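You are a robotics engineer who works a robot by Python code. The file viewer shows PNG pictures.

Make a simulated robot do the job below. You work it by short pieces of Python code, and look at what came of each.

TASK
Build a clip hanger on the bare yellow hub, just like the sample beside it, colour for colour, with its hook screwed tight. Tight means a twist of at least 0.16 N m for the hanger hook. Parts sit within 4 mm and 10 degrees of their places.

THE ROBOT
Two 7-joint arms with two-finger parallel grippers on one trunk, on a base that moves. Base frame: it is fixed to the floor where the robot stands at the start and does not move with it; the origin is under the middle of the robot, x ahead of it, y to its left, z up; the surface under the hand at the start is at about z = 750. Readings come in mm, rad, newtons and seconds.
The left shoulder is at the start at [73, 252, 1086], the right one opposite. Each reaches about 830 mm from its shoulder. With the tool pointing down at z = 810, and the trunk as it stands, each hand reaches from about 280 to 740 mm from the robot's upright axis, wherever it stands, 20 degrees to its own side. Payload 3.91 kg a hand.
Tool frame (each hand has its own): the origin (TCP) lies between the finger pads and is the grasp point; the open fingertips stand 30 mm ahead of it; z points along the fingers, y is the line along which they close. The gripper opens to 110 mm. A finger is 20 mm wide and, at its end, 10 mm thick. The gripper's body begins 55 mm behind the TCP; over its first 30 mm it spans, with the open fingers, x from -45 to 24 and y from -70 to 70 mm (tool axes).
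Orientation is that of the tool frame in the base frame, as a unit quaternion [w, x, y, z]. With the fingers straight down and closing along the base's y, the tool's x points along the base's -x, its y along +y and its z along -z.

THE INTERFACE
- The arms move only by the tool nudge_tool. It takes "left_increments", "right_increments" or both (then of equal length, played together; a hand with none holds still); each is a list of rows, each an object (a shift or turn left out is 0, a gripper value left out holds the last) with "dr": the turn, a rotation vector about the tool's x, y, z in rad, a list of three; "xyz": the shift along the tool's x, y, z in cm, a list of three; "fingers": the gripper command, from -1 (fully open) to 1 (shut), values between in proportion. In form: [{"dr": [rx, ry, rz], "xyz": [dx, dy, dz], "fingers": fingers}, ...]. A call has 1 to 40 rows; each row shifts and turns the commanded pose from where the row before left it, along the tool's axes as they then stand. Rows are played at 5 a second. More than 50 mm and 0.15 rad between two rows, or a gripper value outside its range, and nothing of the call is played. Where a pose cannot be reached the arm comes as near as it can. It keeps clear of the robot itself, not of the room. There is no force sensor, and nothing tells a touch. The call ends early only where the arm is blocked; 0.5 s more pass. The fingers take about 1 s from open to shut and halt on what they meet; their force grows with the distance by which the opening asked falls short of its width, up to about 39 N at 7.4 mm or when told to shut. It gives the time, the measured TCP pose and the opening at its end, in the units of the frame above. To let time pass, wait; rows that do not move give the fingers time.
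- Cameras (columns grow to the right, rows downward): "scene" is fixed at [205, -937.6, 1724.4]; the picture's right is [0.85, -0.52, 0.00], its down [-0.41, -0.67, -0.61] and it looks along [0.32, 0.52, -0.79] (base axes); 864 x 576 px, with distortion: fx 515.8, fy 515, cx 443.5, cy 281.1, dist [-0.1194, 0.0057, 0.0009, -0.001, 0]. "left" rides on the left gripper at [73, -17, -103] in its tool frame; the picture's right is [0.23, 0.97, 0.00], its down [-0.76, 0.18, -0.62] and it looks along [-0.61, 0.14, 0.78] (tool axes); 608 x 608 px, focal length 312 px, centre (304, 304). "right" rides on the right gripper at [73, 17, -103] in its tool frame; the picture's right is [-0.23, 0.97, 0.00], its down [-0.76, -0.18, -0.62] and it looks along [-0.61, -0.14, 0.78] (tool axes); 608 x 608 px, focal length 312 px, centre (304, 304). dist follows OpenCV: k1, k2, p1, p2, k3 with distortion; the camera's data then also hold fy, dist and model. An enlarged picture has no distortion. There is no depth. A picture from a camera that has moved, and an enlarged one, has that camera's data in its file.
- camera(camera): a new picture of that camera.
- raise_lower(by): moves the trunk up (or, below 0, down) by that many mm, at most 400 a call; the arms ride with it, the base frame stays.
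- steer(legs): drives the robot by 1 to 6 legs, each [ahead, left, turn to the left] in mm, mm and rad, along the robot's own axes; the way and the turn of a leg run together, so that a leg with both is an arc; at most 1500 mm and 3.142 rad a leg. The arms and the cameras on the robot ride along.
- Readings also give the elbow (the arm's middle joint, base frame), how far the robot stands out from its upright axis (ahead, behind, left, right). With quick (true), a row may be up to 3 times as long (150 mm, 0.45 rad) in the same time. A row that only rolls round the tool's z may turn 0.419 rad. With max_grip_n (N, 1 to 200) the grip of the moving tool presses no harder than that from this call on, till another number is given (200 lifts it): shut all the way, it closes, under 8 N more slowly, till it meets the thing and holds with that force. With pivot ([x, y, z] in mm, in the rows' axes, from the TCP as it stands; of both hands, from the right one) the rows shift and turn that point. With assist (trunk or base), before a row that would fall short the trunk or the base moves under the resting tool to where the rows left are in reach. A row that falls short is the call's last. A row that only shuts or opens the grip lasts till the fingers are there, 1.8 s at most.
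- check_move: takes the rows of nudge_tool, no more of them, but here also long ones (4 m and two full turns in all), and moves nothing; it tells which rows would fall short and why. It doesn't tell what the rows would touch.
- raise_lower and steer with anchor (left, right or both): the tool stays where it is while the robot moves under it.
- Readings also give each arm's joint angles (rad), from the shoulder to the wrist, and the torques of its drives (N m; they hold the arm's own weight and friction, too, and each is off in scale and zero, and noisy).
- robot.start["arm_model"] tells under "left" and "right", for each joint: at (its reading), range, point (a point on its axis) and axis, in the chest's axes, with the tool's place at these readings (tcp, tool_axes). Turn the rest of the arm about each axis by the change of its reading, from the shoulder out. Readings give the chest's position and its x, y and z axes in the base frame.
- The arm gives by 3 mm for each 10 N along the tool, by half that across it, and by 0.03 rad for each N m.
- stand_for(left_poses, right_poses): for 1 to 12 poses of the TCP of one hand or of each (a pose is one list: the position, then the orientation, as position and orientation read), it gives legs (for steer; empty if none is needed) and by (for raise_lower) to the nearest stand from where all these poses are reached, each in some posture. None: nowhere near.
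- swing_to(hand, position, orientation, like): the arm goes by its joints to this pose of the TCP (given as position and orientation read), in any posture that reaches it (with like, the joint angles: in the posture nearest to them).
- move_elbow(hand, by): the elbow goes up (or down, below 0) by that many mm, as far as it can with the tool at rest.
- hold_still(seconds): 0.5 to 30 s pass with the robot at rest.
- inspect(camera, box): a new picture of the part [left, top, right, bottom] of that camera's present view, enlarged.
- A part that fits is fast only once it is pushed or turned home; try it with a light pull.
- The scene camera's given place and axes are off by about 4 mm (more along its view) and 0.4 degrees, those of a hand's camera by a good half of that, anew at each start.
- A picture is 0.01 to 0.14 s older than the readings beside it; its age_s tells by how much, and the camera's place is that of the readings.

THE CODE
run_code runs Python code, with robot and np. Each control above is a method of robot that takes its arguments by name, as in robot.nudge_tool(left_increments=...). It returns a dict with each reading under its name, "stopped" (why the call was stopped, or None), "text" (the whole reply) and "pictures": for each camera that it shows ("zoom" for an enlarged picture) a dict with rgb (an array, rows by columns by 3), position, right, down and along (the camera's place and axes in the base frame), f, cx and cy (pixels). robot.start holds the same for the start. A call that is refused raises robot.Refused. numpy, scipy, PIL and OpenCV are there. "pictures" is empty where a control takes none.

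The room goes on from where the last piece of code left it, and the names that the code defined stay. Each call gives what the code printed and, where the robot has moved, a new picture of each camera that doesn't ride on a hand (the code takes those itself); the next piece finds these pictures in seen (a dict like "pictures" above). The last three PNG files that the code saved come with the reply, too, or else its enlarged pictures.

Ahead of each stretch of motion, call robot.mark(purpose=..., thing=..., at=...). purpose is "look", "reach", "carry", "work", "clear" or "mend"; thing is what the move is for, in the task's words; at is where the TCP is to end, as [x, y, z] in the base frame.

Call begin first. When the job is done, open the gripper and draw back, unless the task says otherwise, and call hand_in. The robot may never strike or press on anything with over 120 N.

Request:
begin()

```text
The code runs in /workdir/runs/start0.
clock: 0.0
left_position: [407.2, 144.6, 1174.6]
left_orientation: [0.0, -0.001, 1.0, 0.001]
left_finger_gap: 109.9
left_joint angles: [2.543, 0.569, -1.234, 1.787, 2.101, -2.011, 1.405]
left_joint torques: [15.22, -1.44, 6.95, -1.84, 0.01, -0.09, 0.02]
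left_elbow: [338.8, 405.4, 1220.7]
right_position: [375.3, -214.1, 1178.7]
right_orientation: [0.0, -0.001, 1.0, 0.0]
right_finger_gap: 110.1
right_joint angles: [0.269, 2.48, 0.85, 1.925, -0.632, 1.56, -2.264]
right_joint torques: [8.91, 3.08, 4.55, -6.45, -0.01, -0.01, 0.14]
right_elbow: [164.3, -440.1, 1344.6]
trunk travel left (down, up): [-350.0, 164.0]
robot x, y, heading: [-2.7, 3.1, 0.001]
stands out: [454.0, 306.0, 480.0, 517.0]
chest position: [54.5, -0.8, 1097.6]
chest axes: [[0.8595, 0.0, -0.5112], [0.0, 1.0, 0.0], [0.5112, 0.0, 0.8595]]
at 0 s; pictures: scene
```

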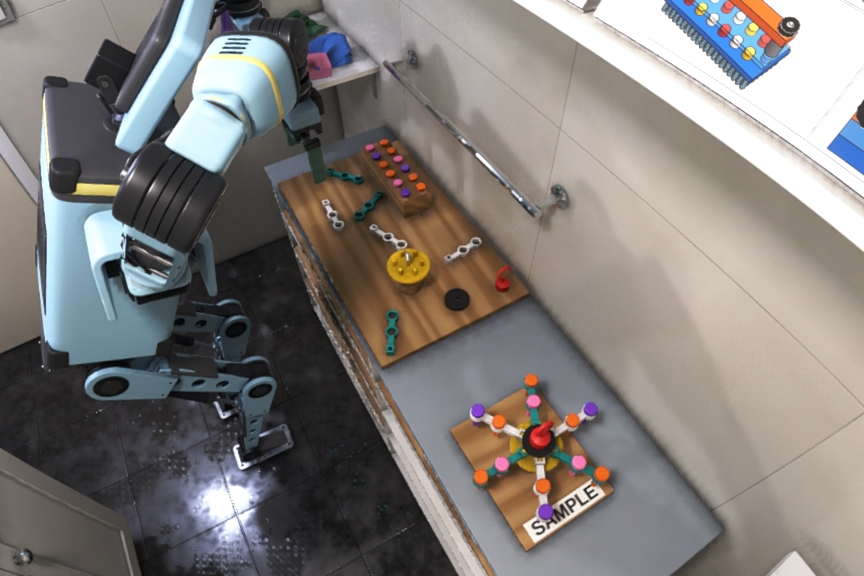

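```python
from PIL import Image
import json
def save(p,name):
    Image.fromarray(np.asarray(p['rgb']).astype(np.uint8)).save(name)
print(robot.start.keys())
print(robot.start['arm_model'])
r=robot.inspect(camera='scene',box=[440,360,640,560]); z1=r['pictures']['zoom']; save(z1,'z1.png'); print(r['text'])
r=robot.inspect(camera='scene',box=[300,120,540,360]); z2=r['pictures']['zoom']; save(z2,'z2.png')
print({k:v for k,v in z2.items() if k!='rgb'}, z2['rgb'].shape)
```

```text
dict_keys(['stopped', 'text', 'clock', 'left_position', 'left_orientation', 'left_finger_gap', 'left_joint angles', 'left_joint torques', 'left_elbow', 'right_position', 'right_orientation', 'right_finger_gap', 'right_joint angles', 'right_joint torques', 'right_elbow', 'trunk travel left (down, up)', 'robot x, y, heading', 'stands out', 'chest position', 'chest axes', 'pictures', 'arm_model'])
{'left': {'at': [2.54382, 0.56933, -1.23465, 1.78634, 2.10103, -2.0101, 1.40482], 'range': [[-1.15192, 2.96706], [-0.40143, 2.56563], [-2.56563, 2.56563], [0.03491, 2.51327], [-2.86234, 2.86234], [-2.00713, 2.00713], [-3.00197, 3.00197]], 'point': [[20.0, 182.0, 0.0], [20.0, 252.0, 0.0], [67.3, 305.8, 69.5], [178.2, 407.5, 249.9], [183.5, 330.5, 317.7], [165.1, 144.2, 410.3], [193.3, 144.1, 363.1]], 'axis': [[0.0, -1.0, 0.0], [-0.8265, 0.0, 0.5629], [-0.4741, -0.539, -0.6962], [0.8804, -0.2779, -0.3844], [0.088, 0.8921, -0.4433], [-0.8473, -0.1669, -0.5042], [-0.5115, 0.0007, 0.8593]], 'slides': [False, False, False, False, False, False, False], 'tcp': [262.3, 144.0, 247.1], 'tool_axes': [[-0.8593, -0.0016, -0.5115], [-0.001, 1.0, -0.0015], [0.5115, -0.0007, -0.8593]]}, 'right': {'at': [0.26948, 2.47941, 0.84963, 1.9251, -0.63111, 1.56102, -2.26456], 'range': [[-1.15192, 2.96706], [-0.40143, 2.56563], [-2.56563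, 2.56563], [0.03491, 2.51327], [-2.86234, 2.86234], [-2.00713, 2.00713], [-3.00197, 3.00197]], 'point': [[20.0, -182.0, 0.0], [20.0, -252.0, 0.0], [-1.0, -313.4, 75.9], [-34.5, -438.9, 271.6], [19.4, -374.4, 330.8], [135.2, -213.8, 397.4], [163.4, -213.8, 350.1]], 'axis': [[0.0, -1.0, 0.0], [-0.9639, 0.0, -0.2663], [-0.21, -0.6149, 0.7601], [-0.8321, 0.5207, 0.1913], [0.5544, 0.7688, 0.3187], [-0.6606, 0.6394, -0.3933], [0.5115, 0.0, -0.8593]], 'slides': [False, False, False, False, False, False, False], 'tcp': [232.4, -213.8, 234.1], 'tool_axes': [[-0.8593, 0.0, -0.5115], [0.0, 1.0, 0.0], [0.5115, 0.0, -0.8593]]}}
2.66 times; it has an f, cx and cy of its own
{'position': array([ 205. , -937.6, 1724.4]), 'right': array([ 0.8516, -0.5242,  0.    ]), 'down': array([-0.4148, -0.6739, -0.6113]), 'along': array([ 0.3204,  0.5206, -0.7914]), 'f': 1213.3, 'cx': 488.8, 'cy': 388.0, 'age_s': 0.03} (576, 864, 3)
at 0 s; pictures: z1.png, z2.png
```

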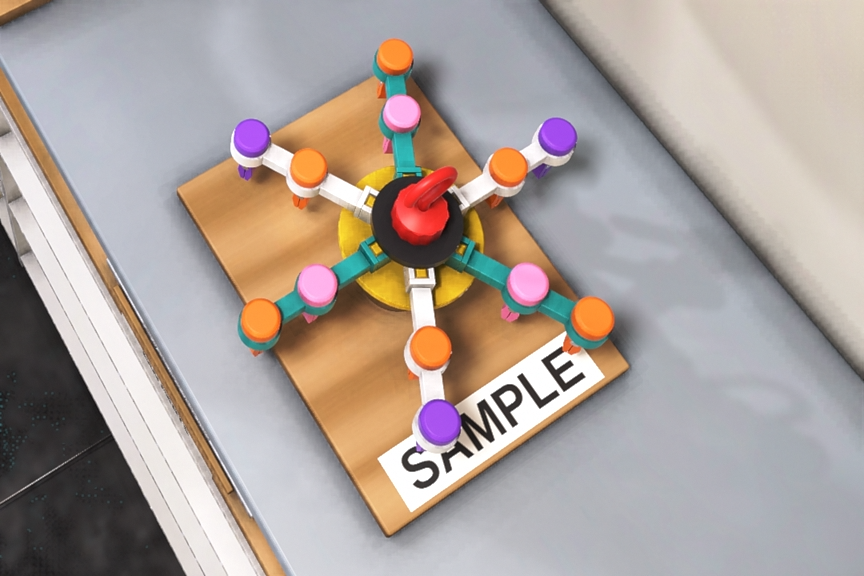

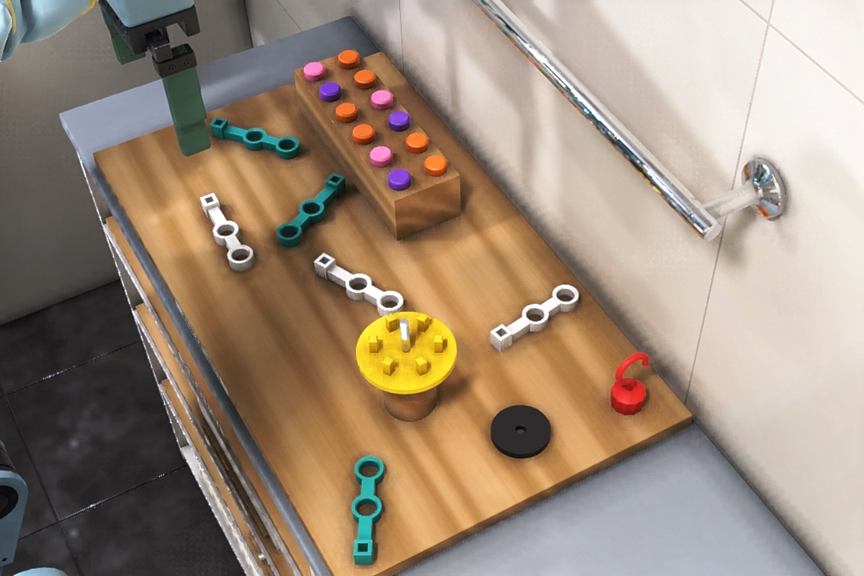

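```python
L0=robot.camera(camera='left')['pictures']['left']; save(L0,'l0.png')
R0=robot.camera(camera='right')['pictures']['right']; save(R0,'r0.png')
print({k:v for k,v in L0.items() if k!='rgb'})
print({k:v for k,v in R0.items() if k!='rgb'})
S0=robot.camera(camera='scene')['pictures']['scene']
print({k:v for k,v in S0.items() if k!='rgb'})
```

```text
{'position': array([ 334.5,  127.8, 1277.1]), 'right': array([-2.287e-01,  9.735e-01,  3.000e-04]), 'down': array([0.7615, 0.1787, 0.623 ]), 'along': array([ 0.6065,  0.1427, -0.7821]), 'f': 312.4, 'cx': 304.0, 'cy': 304.0, 'age_s': 0.03}
{'position': array([ 302.8, -196.9, 1282.2]), 'right': array([ 2.273e-01,  9.739e-01, -9.000e-04]), 'down': array([ 0.7615, -0.1772,  0.6235]), 'along': array([ 0.607 , -0.1424, -0.7819]), 'f': 312.4, 'cx': 304.0, 'cy': 304.0, 'age_s': 0.042}
{'position': array([ 205. , -937.6, 1724.4]), 'right': array([ 0.8516, -0.5242,  0.    ]), 'down': array([-0.4148, -0.6739, -0.6113]), 'along': array([ 0.3204,  0.5206, -0.7914]), 'f': 515.8, 'cx': 443.5, 'cy': 281.1, 'fy': 515.0, 'dist': array([-0.1194,  0.0057,  0.0009, -0.001 ,  0.    ]), 'model': 'radial', 'age_s': 0.03}
at 0 s; pictures: l0.png, r0.png
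```

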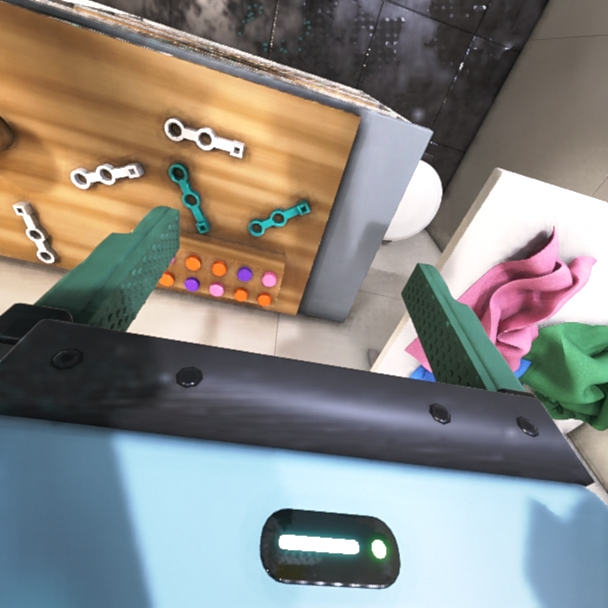

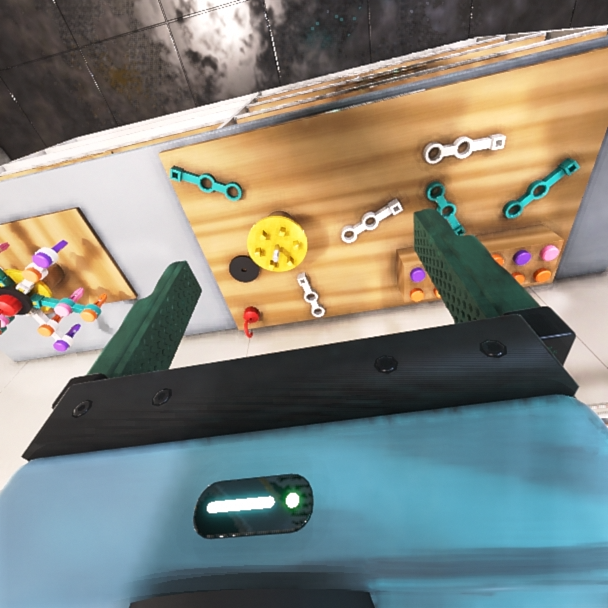

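```python
def zoom(cam,box,name=None):
    p=robot.inspect(camera=cam,box=[int(b) for b in box])['pictures']['zoom']
    if name: save(p,name)
    return p
za=zoom('scene',[490,395,600,480],'a.png')
zb=zoom('scene',[370,230,480,320],'b.png')
zc=zoom('right',[0,230,120,360],'c.png')
```

```text
at 0 s; pictures: a.png, b.png, c.png
```

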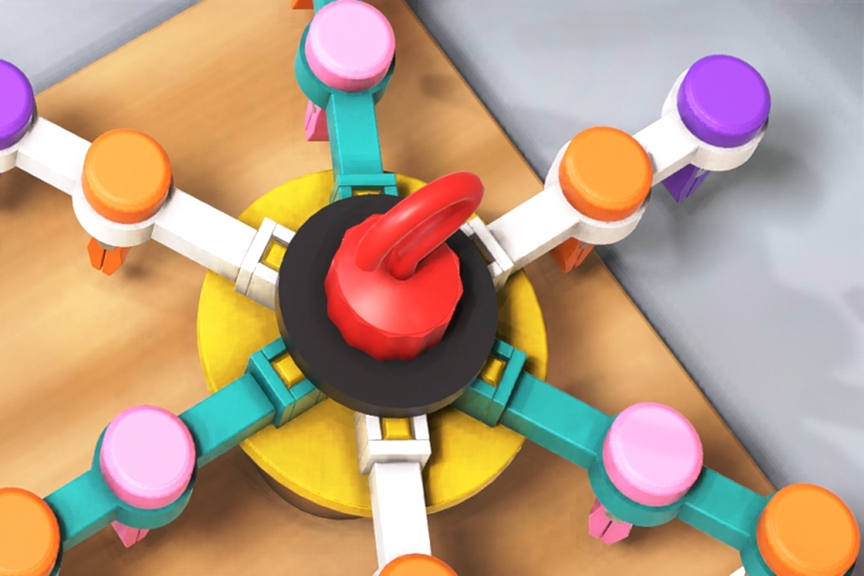

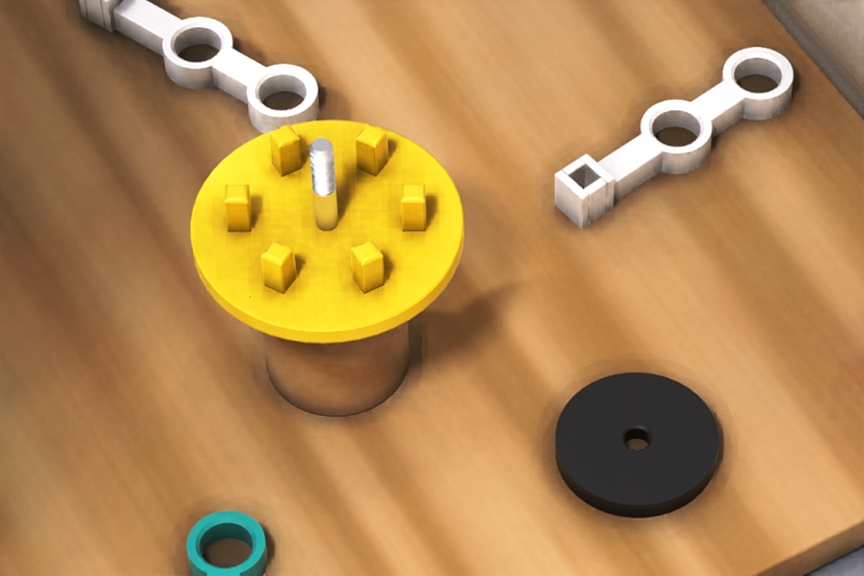

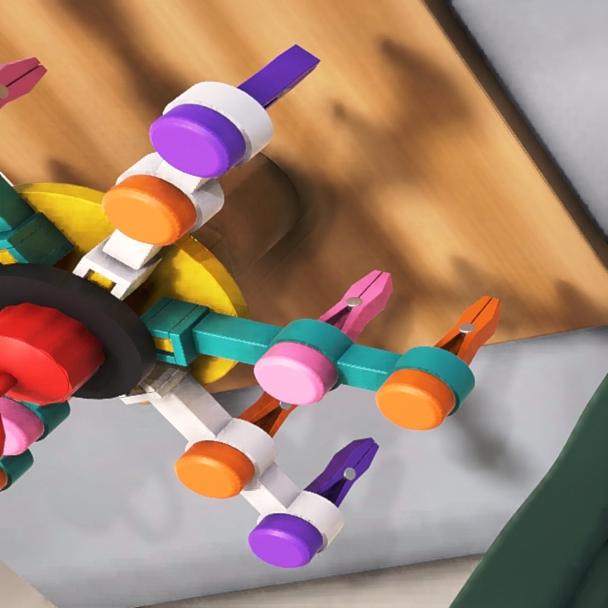

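```python
import cv2
def ray(p,u,v):
    if 'dist' in p:
        K=np.array([[p['f'],0,p['cx']],[0,p['fy'],p['cy']],[0,0,1]])
        x,y=cv2.undistortPoints(np.array([[[u,v]]],float),K,np.array(p['dist']))[0,0]
    else:
        x=(u-p['cx'])/p['f']; y=(v-p['cy'])/p['f']
    d=x*np.array(p['right'])+y*np.array(p['down'])+np.array(p['along'])
    return np.array(p['position'],float), d/np.linalg.norm(d)
def onz(p,u,v,z):
    o,d=ray(p,u,v); return o+d*(z-o[2])/d[2]
def proj(p,X):
    X=np.atleast_2d(X)-np.array(p['position'])
    x=X@np.array(p['right']);y=X@np.array(p['down']);z=X@np.array(p['along'])
    x=x/z;y=y/z
    if 'dist' in p:
        k1,k2,p1,p2,k3=p['dist']; r2=x*x+y*y; c=1+k1*r2+k2*r2*r2+k3*r2**3
        x,y=x*c+2*p1*x*y+p2*(r2+2*x*x), y*c+p1*(r2+2*y*y)+2*p2*x*y
        return np.stack([p['f']*x+p['cx'],p['fy']*y+p['cy']],1)
    return np.stack([p['f']*x+p['cx'],p['f']*y+p['cy']],1)
def tri(*obs):
    A=np.zeros((3,3));b=np.zeros(3);rs=[]
    for p,u,v in obs:
        o,d=ray(p,u,v); M=np.eye(3)-np.outer(d,d);A+=M;b+=M@o;rs.append((o,M))
    X=np.linalg.solve(A,b)
    return X,[round(float(np.linalg.norm(M@(X-o))),2) for o,M in rs]
np.set_printoptions(precision=2,suppress=True,linewidth=160)
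zr_hub=zoom('right',[220,200,330,310],'a.png')
zr_hook=zoom('right',[225,260,335,370],'b.png')
zl_rack=zoom('left',[150,200,290,340],'c.png')
for p in (zr_hub,zr_hook,zl_rack): print({k:v for k,v in p.items() if k!='rgb'})
```

```text
{'position': array([ 302.8, -196.9, 1282.2]), 'right': array([ 0.23,  0.97, -0.  ]), 'down': array([ 0.76, -0.18,  0.62]), 'along': array([ 0.61, -0.14, -0.78]), 'f': 1726.7, 'cx': 464.3, 'cy': 574.8, 'age_s': 0.042}
{'position': array([ 302.8, -196.9, 1282.2]), 'right': array([ 0.23,  0.97, -0.  ]), 'down': array([ 0.76, -0.18,  0.62]), 'along': array([ 0.61, -0.14, -0.78]), 'f': 1726.7, 'cx': 436.7, 'cy': 243.2, 'age_s': 0.042}
{'position': array([ 334.5,  127.8, 1277.1]), 'right': array([-0.23,  0.97,  0.  ]), 'down': array([0.76, 0.18, 0.62]), 'along': array([ 0.61,  0.14, -0.78]), 'f': 1356.7, 'cx': 668.8, 'cy': 451.7, 'age_s': 0.03}
at 0 s; pictures: a.png, b.png, c.png
```

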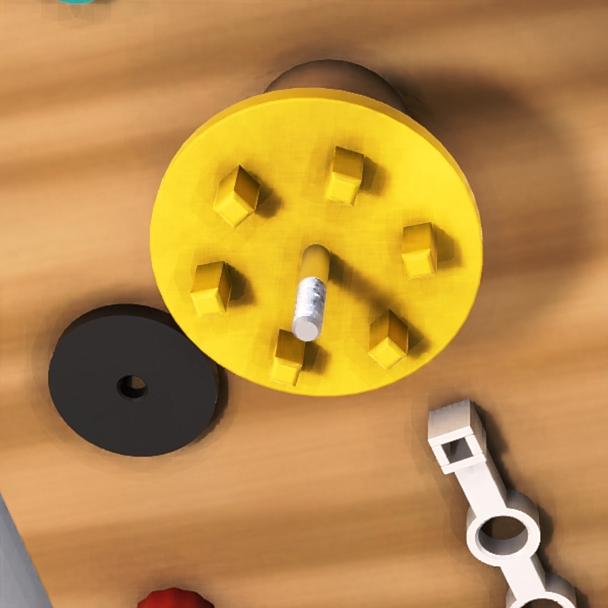

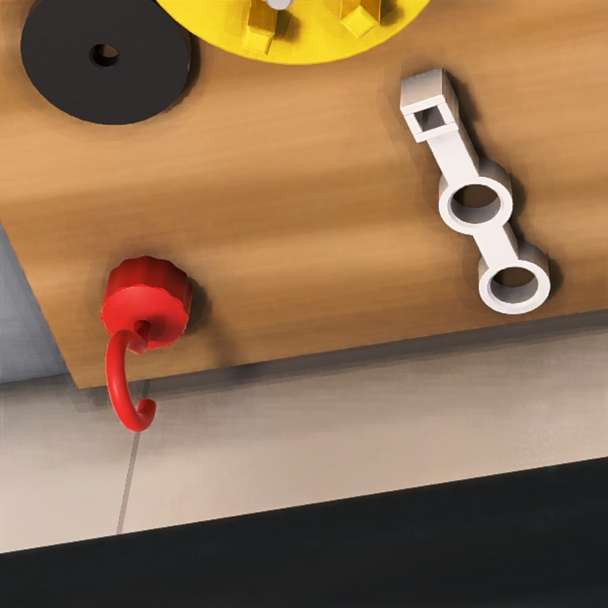

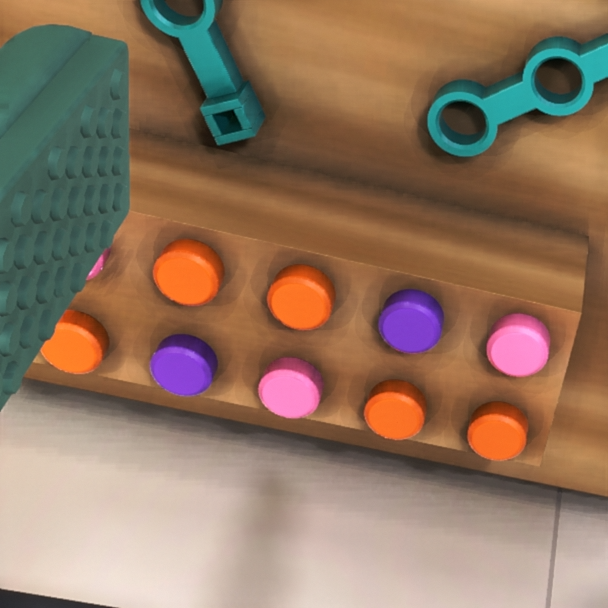

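```python
print('stud top',tri((zb,321,146),(zr_hub,306,328)))
print('stud base',tri((zb,327,224),(zr_hub,316,256)))
print('disc hole',tri((zb,637,437),(zr_hub,132,386)))
print('W socket',tri((zb,584,176),(zr_hub,457,451)))
print('W ring1',tri((zb,677,123),(zr_hook,475,204)))
print('W ring2',tri((zb,758,70),(zr_hook,514,286)))
pegs_s=[(237,192),(285,134),(373,133),(414,191),(367,252),(277,252)]
pegs_r=[(344,189),(419,263),(386,353),(286,373),(209,302),(235,210)]
for a,b in zip(pegs_s,pegs_r): print(tri((zb,*a),(zr_hub,*b)))
print('board corner',tri((z2,692,415),(zr_hook,79,387)))
print('cap pink',tri((z2,313,70),(zl_rack,518,347)))
print('cap or',tri((z2,348,57),(zl_rack,497,433)))
print('cap or',tri((z2,363,131),(zl_rack,187,275)))
print('teal ring',tri((z2,288,146),(zl_rack,461,121)))
zs_hook=zoom('scene',[465,245,545,315],'a.png')
zs_rack=zoom('scene',[350,130,450,220],'b.png')
zs_hub=zoom('scene',[375,235,445,300],'c.png')
```

```text
stud top (array([ 514.78, -288.32,  896.27]), [0.42, 0.42])
stud base (array([ 514.82, -288.68,  856.42]), [0.1, 0.1])
disc hole (array([ 584.33, -378.27,  785.73]), [1.01, 1.01])
W socket (array([ 626.8 , -275.2 ,  797.95]), [0.81, 0.81])
W ring1 (array([ 671.4 , -268.42,  792.49]), [2.25, 2.25])
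W ring2 (array([ 712.08, -262.41,  792.61]), [2.39, 2.39])
(array([ 489.85, -272.75,  872.82]), [0.06, 0.06])
(array([ 515.42, -259.03,  873.13]), [0.57, 0.57])
(array([ 540.9 , -274.6 ,  872.93]), [1.07, 1.07])
(array([ 540.71, -303.52,  872.1 ]), [0.54, 0.54])
(array([ 514.6 , -317.52,  871.27]), [0.26, 0.26])
(array([ 489.28, -302.1 ,  872.02]), [0.25, 0.25])
board corner (array([ 737.81, -446.12,  775.63]), [1.83, 1.83])
cap pink (array([630.99, 138.43, 846.45]), [0.68, 0.68])
cap or (array([674.85, 137.08, 846.99]), [0.32, 0.32])
cap or (array([629.17,  14.73, 845.75]), [0.52, 0.52])
teal ring (array([572.95, 101.54, 786.91]), [0.74, 0.74])
at 0 s; pictures: a.png, b.png, c.png
```

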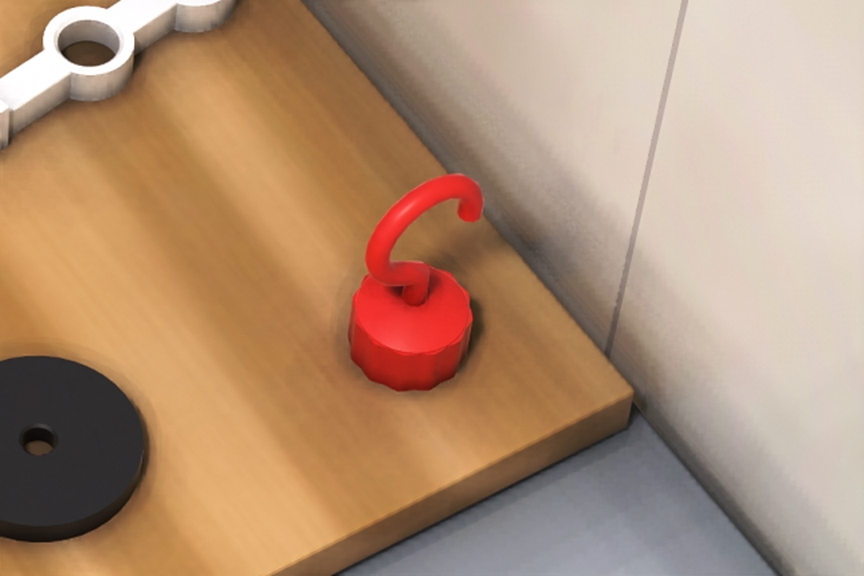

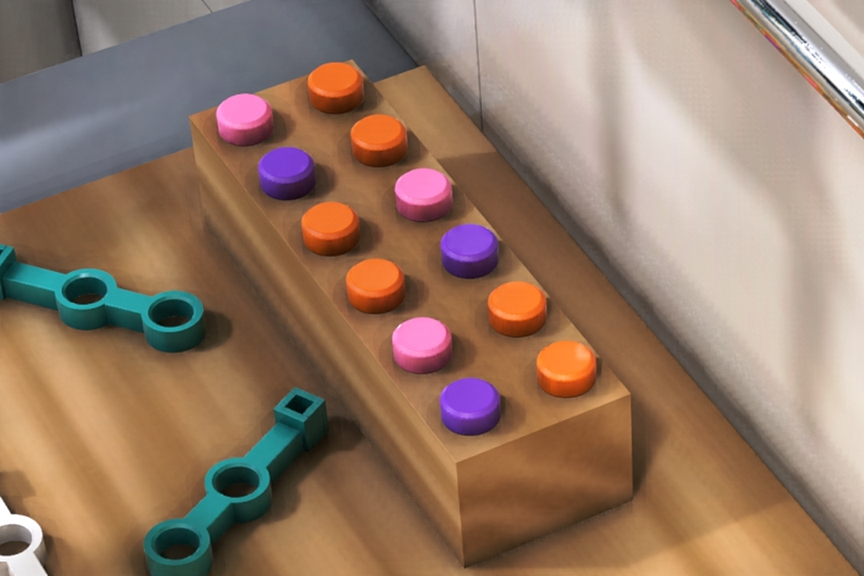

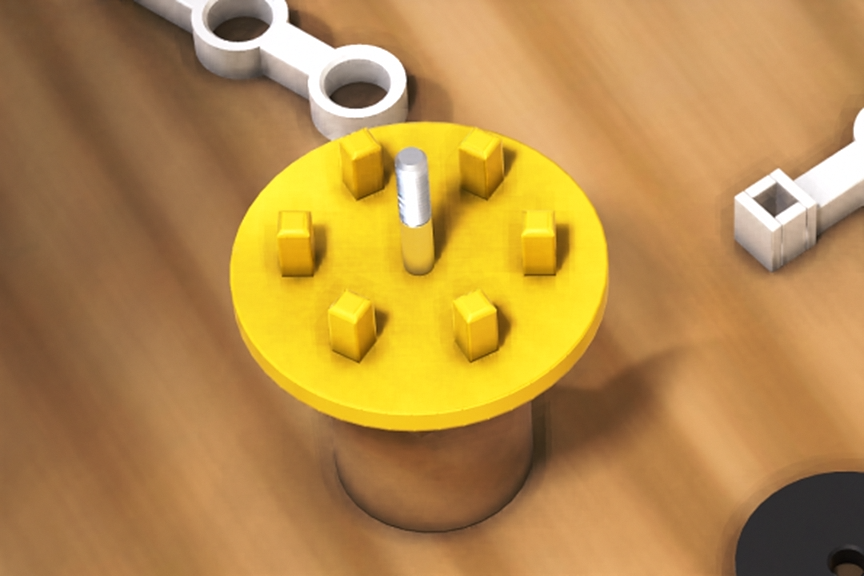

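```python
zs_rail=zoom('scene',[490,160,600,240],'a.png')
zs_rail2=zoom('scene',[340,30,450,150],'b.png')
zs_grip=zoom('scene',[180,0,400,200],'c.png')
def onx(p,u,v,x):
    o,d=ray(p,u,v); return o+d*(x-o[0])/d[0]
for x in (735,745,755):
    print(x,onx(S0,559,196,x),onx(S0,412,59,x))
for x in (660,680,700):
    print(x,onx(S0,537,212,x),onx(S0,388,66,x))
print(onz(S0,720,531,760),onz(S0,530,295,760),onz(S0,385,126,760))
```

```text
735 [ 735.   -469.37 1097.11] [ 735.     63.49 1111.59]
745 [ 745.   -460.53 1085.27] [ 745.     82.38 1100.02]
755 [ 755.   -451.7  1073.44] [ 755.    101.27 1088.46]
660 [ 660.   -496.24 1118.1 ] [ 660.     37.9  1128.09]
680 [ 680.   -476.84 1091.45] [ 680.     80.78 1101.88]
700 [ 700.   -457.44 1064.8 ] [ 700.    123.66 1075.67]
[  722.55 -1053.47   760.  ] [ 745.18 -443.31  760.  ] [761.87 316.42 760.  ]
at 0 s; pictures: a.png, b.png, c.png
```

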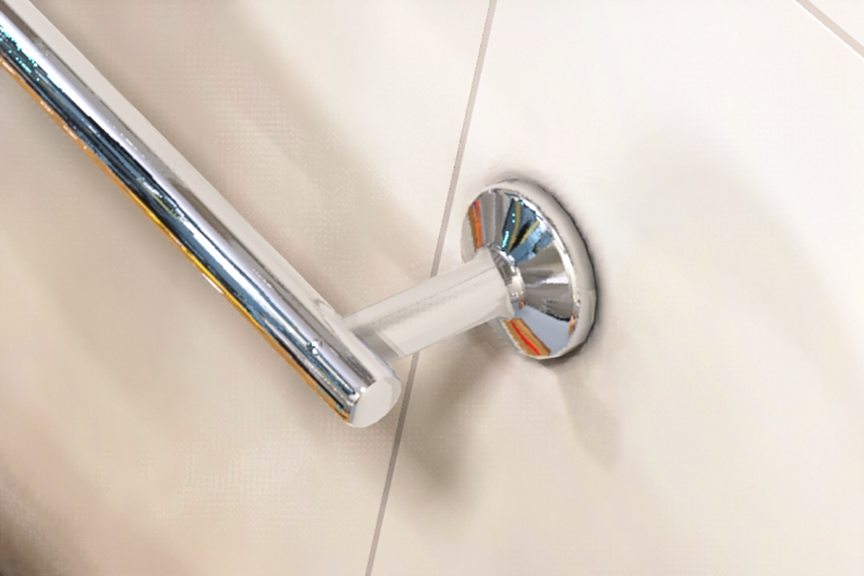

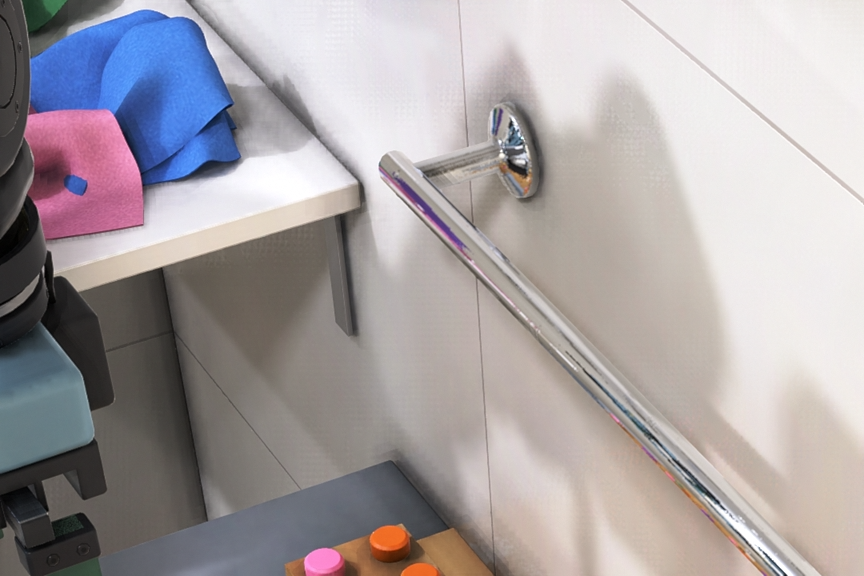

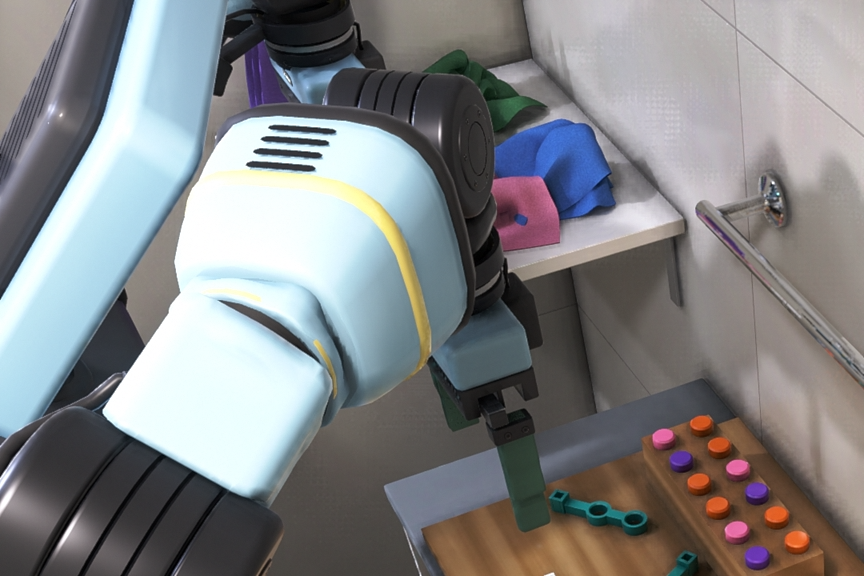

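```python
zl_w1=zoom('left',[155,88,257,190],'a.png')
zr_w1=zoom('right',[414,98,516,200],'b.png')
zs_w1=zoom('scene',[300,180,400,245],'c.png')
def ony(p,u,v,y):
    o,d=ray(p,u,v); return o+d*(y-o[1])/d[1]
for uv in [(543,345),(540,310),(515,275),(530,365),(505,270),(497,215),(495,150),(480,85),(548,525),(520,532)]:
    print(uv,ony(zs_grip,*uv,-214),ony(zs_grip,*uv,-250))
print('shelf', onx(zs_rail2,358,182,762), tri((S0,378,66),(L0,372,368)))
```

```text
(543, 345) [ 420.32 -214.   1233.22] [ 409.61 -250.   1257.66]
(540, 310) [ 423.07 -214.   1256.84] [ 412.22 -250.   1280.1 ]
(515, 275) [ 412.45 -214.   1283.7 ] [ 402.13 -250.   1305.62]
(530, 365) [ 409.35 -214.   1222.66] [ 399.18 -250.   1247.62]
(505, 270) [ 407.18 -214.   1288.6 ] [ 397.12 -250.   1310.28]
(497, 215) [ 409.74 -214.   1322.04] [ 399.56 -250.   1342.06]
(495, 150) [ 416.68 -214.   1357.76] [ 406.15 -250.   1376.  ]
(480, 85) [ 416.19 -214.   1392.79] [ 405.68 -250.   1409.28]
(548, 525) [ 396.75 -214.   1096.77] [ 387.21 -250.   1128.  ]
(520, 532) [ 376.3  -214.   1099.81] [ 367.77 -250.   1130.88]
shelf [762.   321.68 962.3 ] (array([764.8 , 360.65, 916.96]), [26.38, 26.38])
at 0 s; pictures: a.png, b.png, c.png
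```

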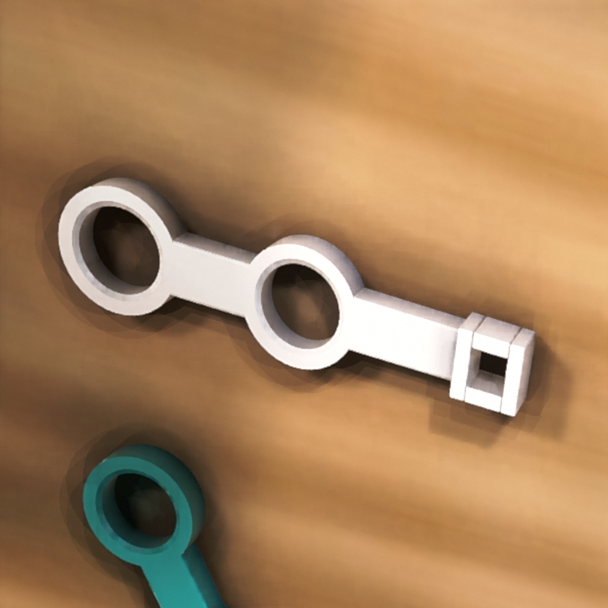

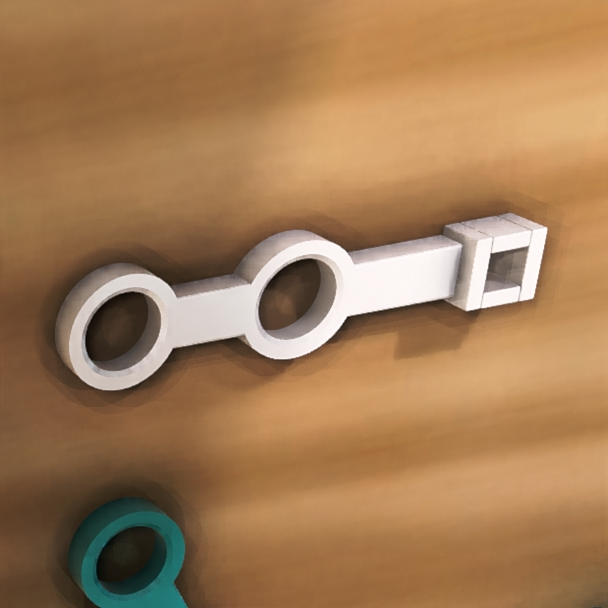

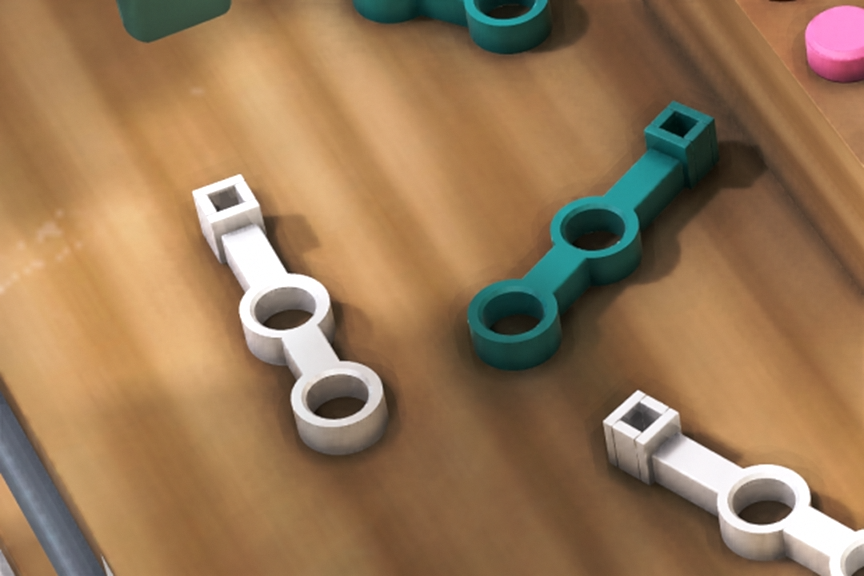

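```python
from scipy.spatial.transform import Rotation as Rot
from scipy.optimize import least_squares
from scipy.ndimage import map_coordinates, gaussian_filter
def Rz(a): c,s=np.cos(a),np.sin(a); return np.array([[c,-s,0],[s,c,0],[0,0,1.]])
print('W1 sock corners')
cl=[(459,328),(527,347),(516,415),(450,396)]
cr=[(477,240),(547,227),(534,298),(465,310)]
cs=[(205,224),(193,189),(241,174),(258,208)]
for a,b,c in zip(cl,cr,cs): print(tri((zl_w1,*a),(zr_w1,*b),(zs_w1,*c)))
print(tri((zl_w1,299,309),(zr_w1,290,300),(zs_w1,285,302)))
print(tri((zl_w1,116,253),(zr_w1,119,332),(zs_w1,337,392)))
full={'W1':[(500,143),(433,153)],'W2':[(396,206),(350,235)],'W3':[(302,281),(318,311)],'T1':[(573,166),(512,210)],'T2':[(460,230),(436,192)],'T3':[(176,174),(234,192)]}
arms0={}
for k,(s,r2) in full.items():
    a=onz(R0,*s,795);b=onz(R0,*r2,790)
    arms0[k]=np.array([a[0],a[1],np.arctan2(b[1]-a[1],b[0]-a[0])]); print(k,a,b,np.degrees(arms0[k][2]),np.linalg.norm((a-b)[:2]))
```

```text
W1 sock corners
(array([450.79,  48.78, 792.29]), [2.82, 6.31, 5.06])
(array([452.33,  64.84, 791.86]), [2.6, 6.19, 4.34])
(array([467.9 ,  64.  , 791.66]), [2.49, 5.88, 4.19])
(array([466.86,  48.02, 791.47]), [2.55, 5.76, 4.34])
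(array([457.37,   9.93, 786.69]), [3.24, 6.81, 4.61])
(array([455.1 , -31.75, 786.95]), [2.94, 5.81, 3.91])
W1 [460.44  50.25 795.  ] [453.95 -40.01 790.  ] -94.1128924606784 90.50072277645889
W2 [519.58 -97.25 795.  ] [ 555.54 -175.42  790.  ] -65.29909342239186 86.04544255569114
W3 [ 626.2 -276.7  795. ] [ 709.3  -262.74  790.  ] 9.53768904161744 84.26596598186377
T1 [517.52 159.71 795.  ] [571.3  86.9 790. ] -53.54981859875325 90.51667324832684
T2 [585.74   5.25 795.  ] [513.24 -34.12 790.  ] -151.49384858169702 82.5061403637804
T3 [ 394.99 -415.79  795.  ] [ 441.4  -342.37  790.  ] 57.70524454408278 86.85731001283557
at 0 s; pictures: none, as the robot has not moved
```

```python
CAM={'scene':np.zeros(6),'left':np.zeros(6),'right':np.zeros(6)}  # rotvec, shift in the camera's own axes
def camRt(p,d):
    R=np.stack([p['right'],p['down'],p['along']],1).astype(float)
    u,_,vt=np.linalg.svd(R); R=u@vt
    return R@Rot.from_rotvec(d[:3]).as_matrix(), np.array(p['position'],float)+R@d[3:6]
def cor(p,d=None):
    if d is None: d=CAM[p['cam']]
    R,t=camRt(p,d); q=dict(p); q['right'],q['down'],q['along']=R.T; q['position']=t; return q
_zoom=zoom
def zoom(cam,box,name=None):
    p=_zoom(cam,box,name); p['cam']=cam; return p
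for p in (z1,z2,za,zb,zs_hook,zs_rack,zs_hub,zs_w1,S0): p['cam']='scene'
for p in (zc,zr_hub,zr_hook,zr_w1,R0): p['cam']='right'
for p in (zl_rack,zl_w1,L0): p['cam']='left'
FULL={'scene':S0,'left':L0,'right':R0}
def zoom_at(cam,X,half=51,full=None,name=None):
    f=full or FULL[cam]
    u,v=proj(cor(f),X)[0]
    H,W=f['rgb'].shape[:2]
    hw=half*W/H
    u=min(max(u,hw),W-hw); v=min(max(v,half),H-half)
    return zoom(cam,[round(u-hw),round(v-half),round(u-hw)+round(2*hw),round(v-half)+round(2*half)],name)
def mosaic(ims,name,cols=2,h=608):
    ims=[cv2.resize(np.asarray(i).astype(np.uint8),(int(i.shape[1]*h/i.shape[0]),h)) for i in ims]
    w=max(i.shape[1] for i in ims); rows=(len(ims)+cols-1)//cols
    out=np.zeros((rows*h,cols*w,3),np.uint8)
    for k,i in enumerate(ims): out[(k//cols)*h:(k//cols+1)*h,(k%cols)*w:(k%cols)*w+i.shape[1]]=i
    Image.fromarray(out).save(name)
ZA={}
for k,a in arms0.items():
    c=np.array([a[0]+43*np.cos(a[2]),a[1]+43*np.sin(a[2]),790])
    for cam in ('scene','right','left'):
        if cam=='left' and k=='T3': continue
        ZA[k,cam]=zoom_at(cam,c,51 if cam!='scene' else 48)
for cam,n in (('scene','a.png'),('right','b.png'),('left','c.png')):
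    mosaic([ZA[k]['rgb'] for k in ZA if k[1]==cam],n,cols=3 if cam!='scene' else 2,h=608 if cam!='scene' else 576)
```

```text
at 0 s; pictures: a.png, b.png, c.png
```

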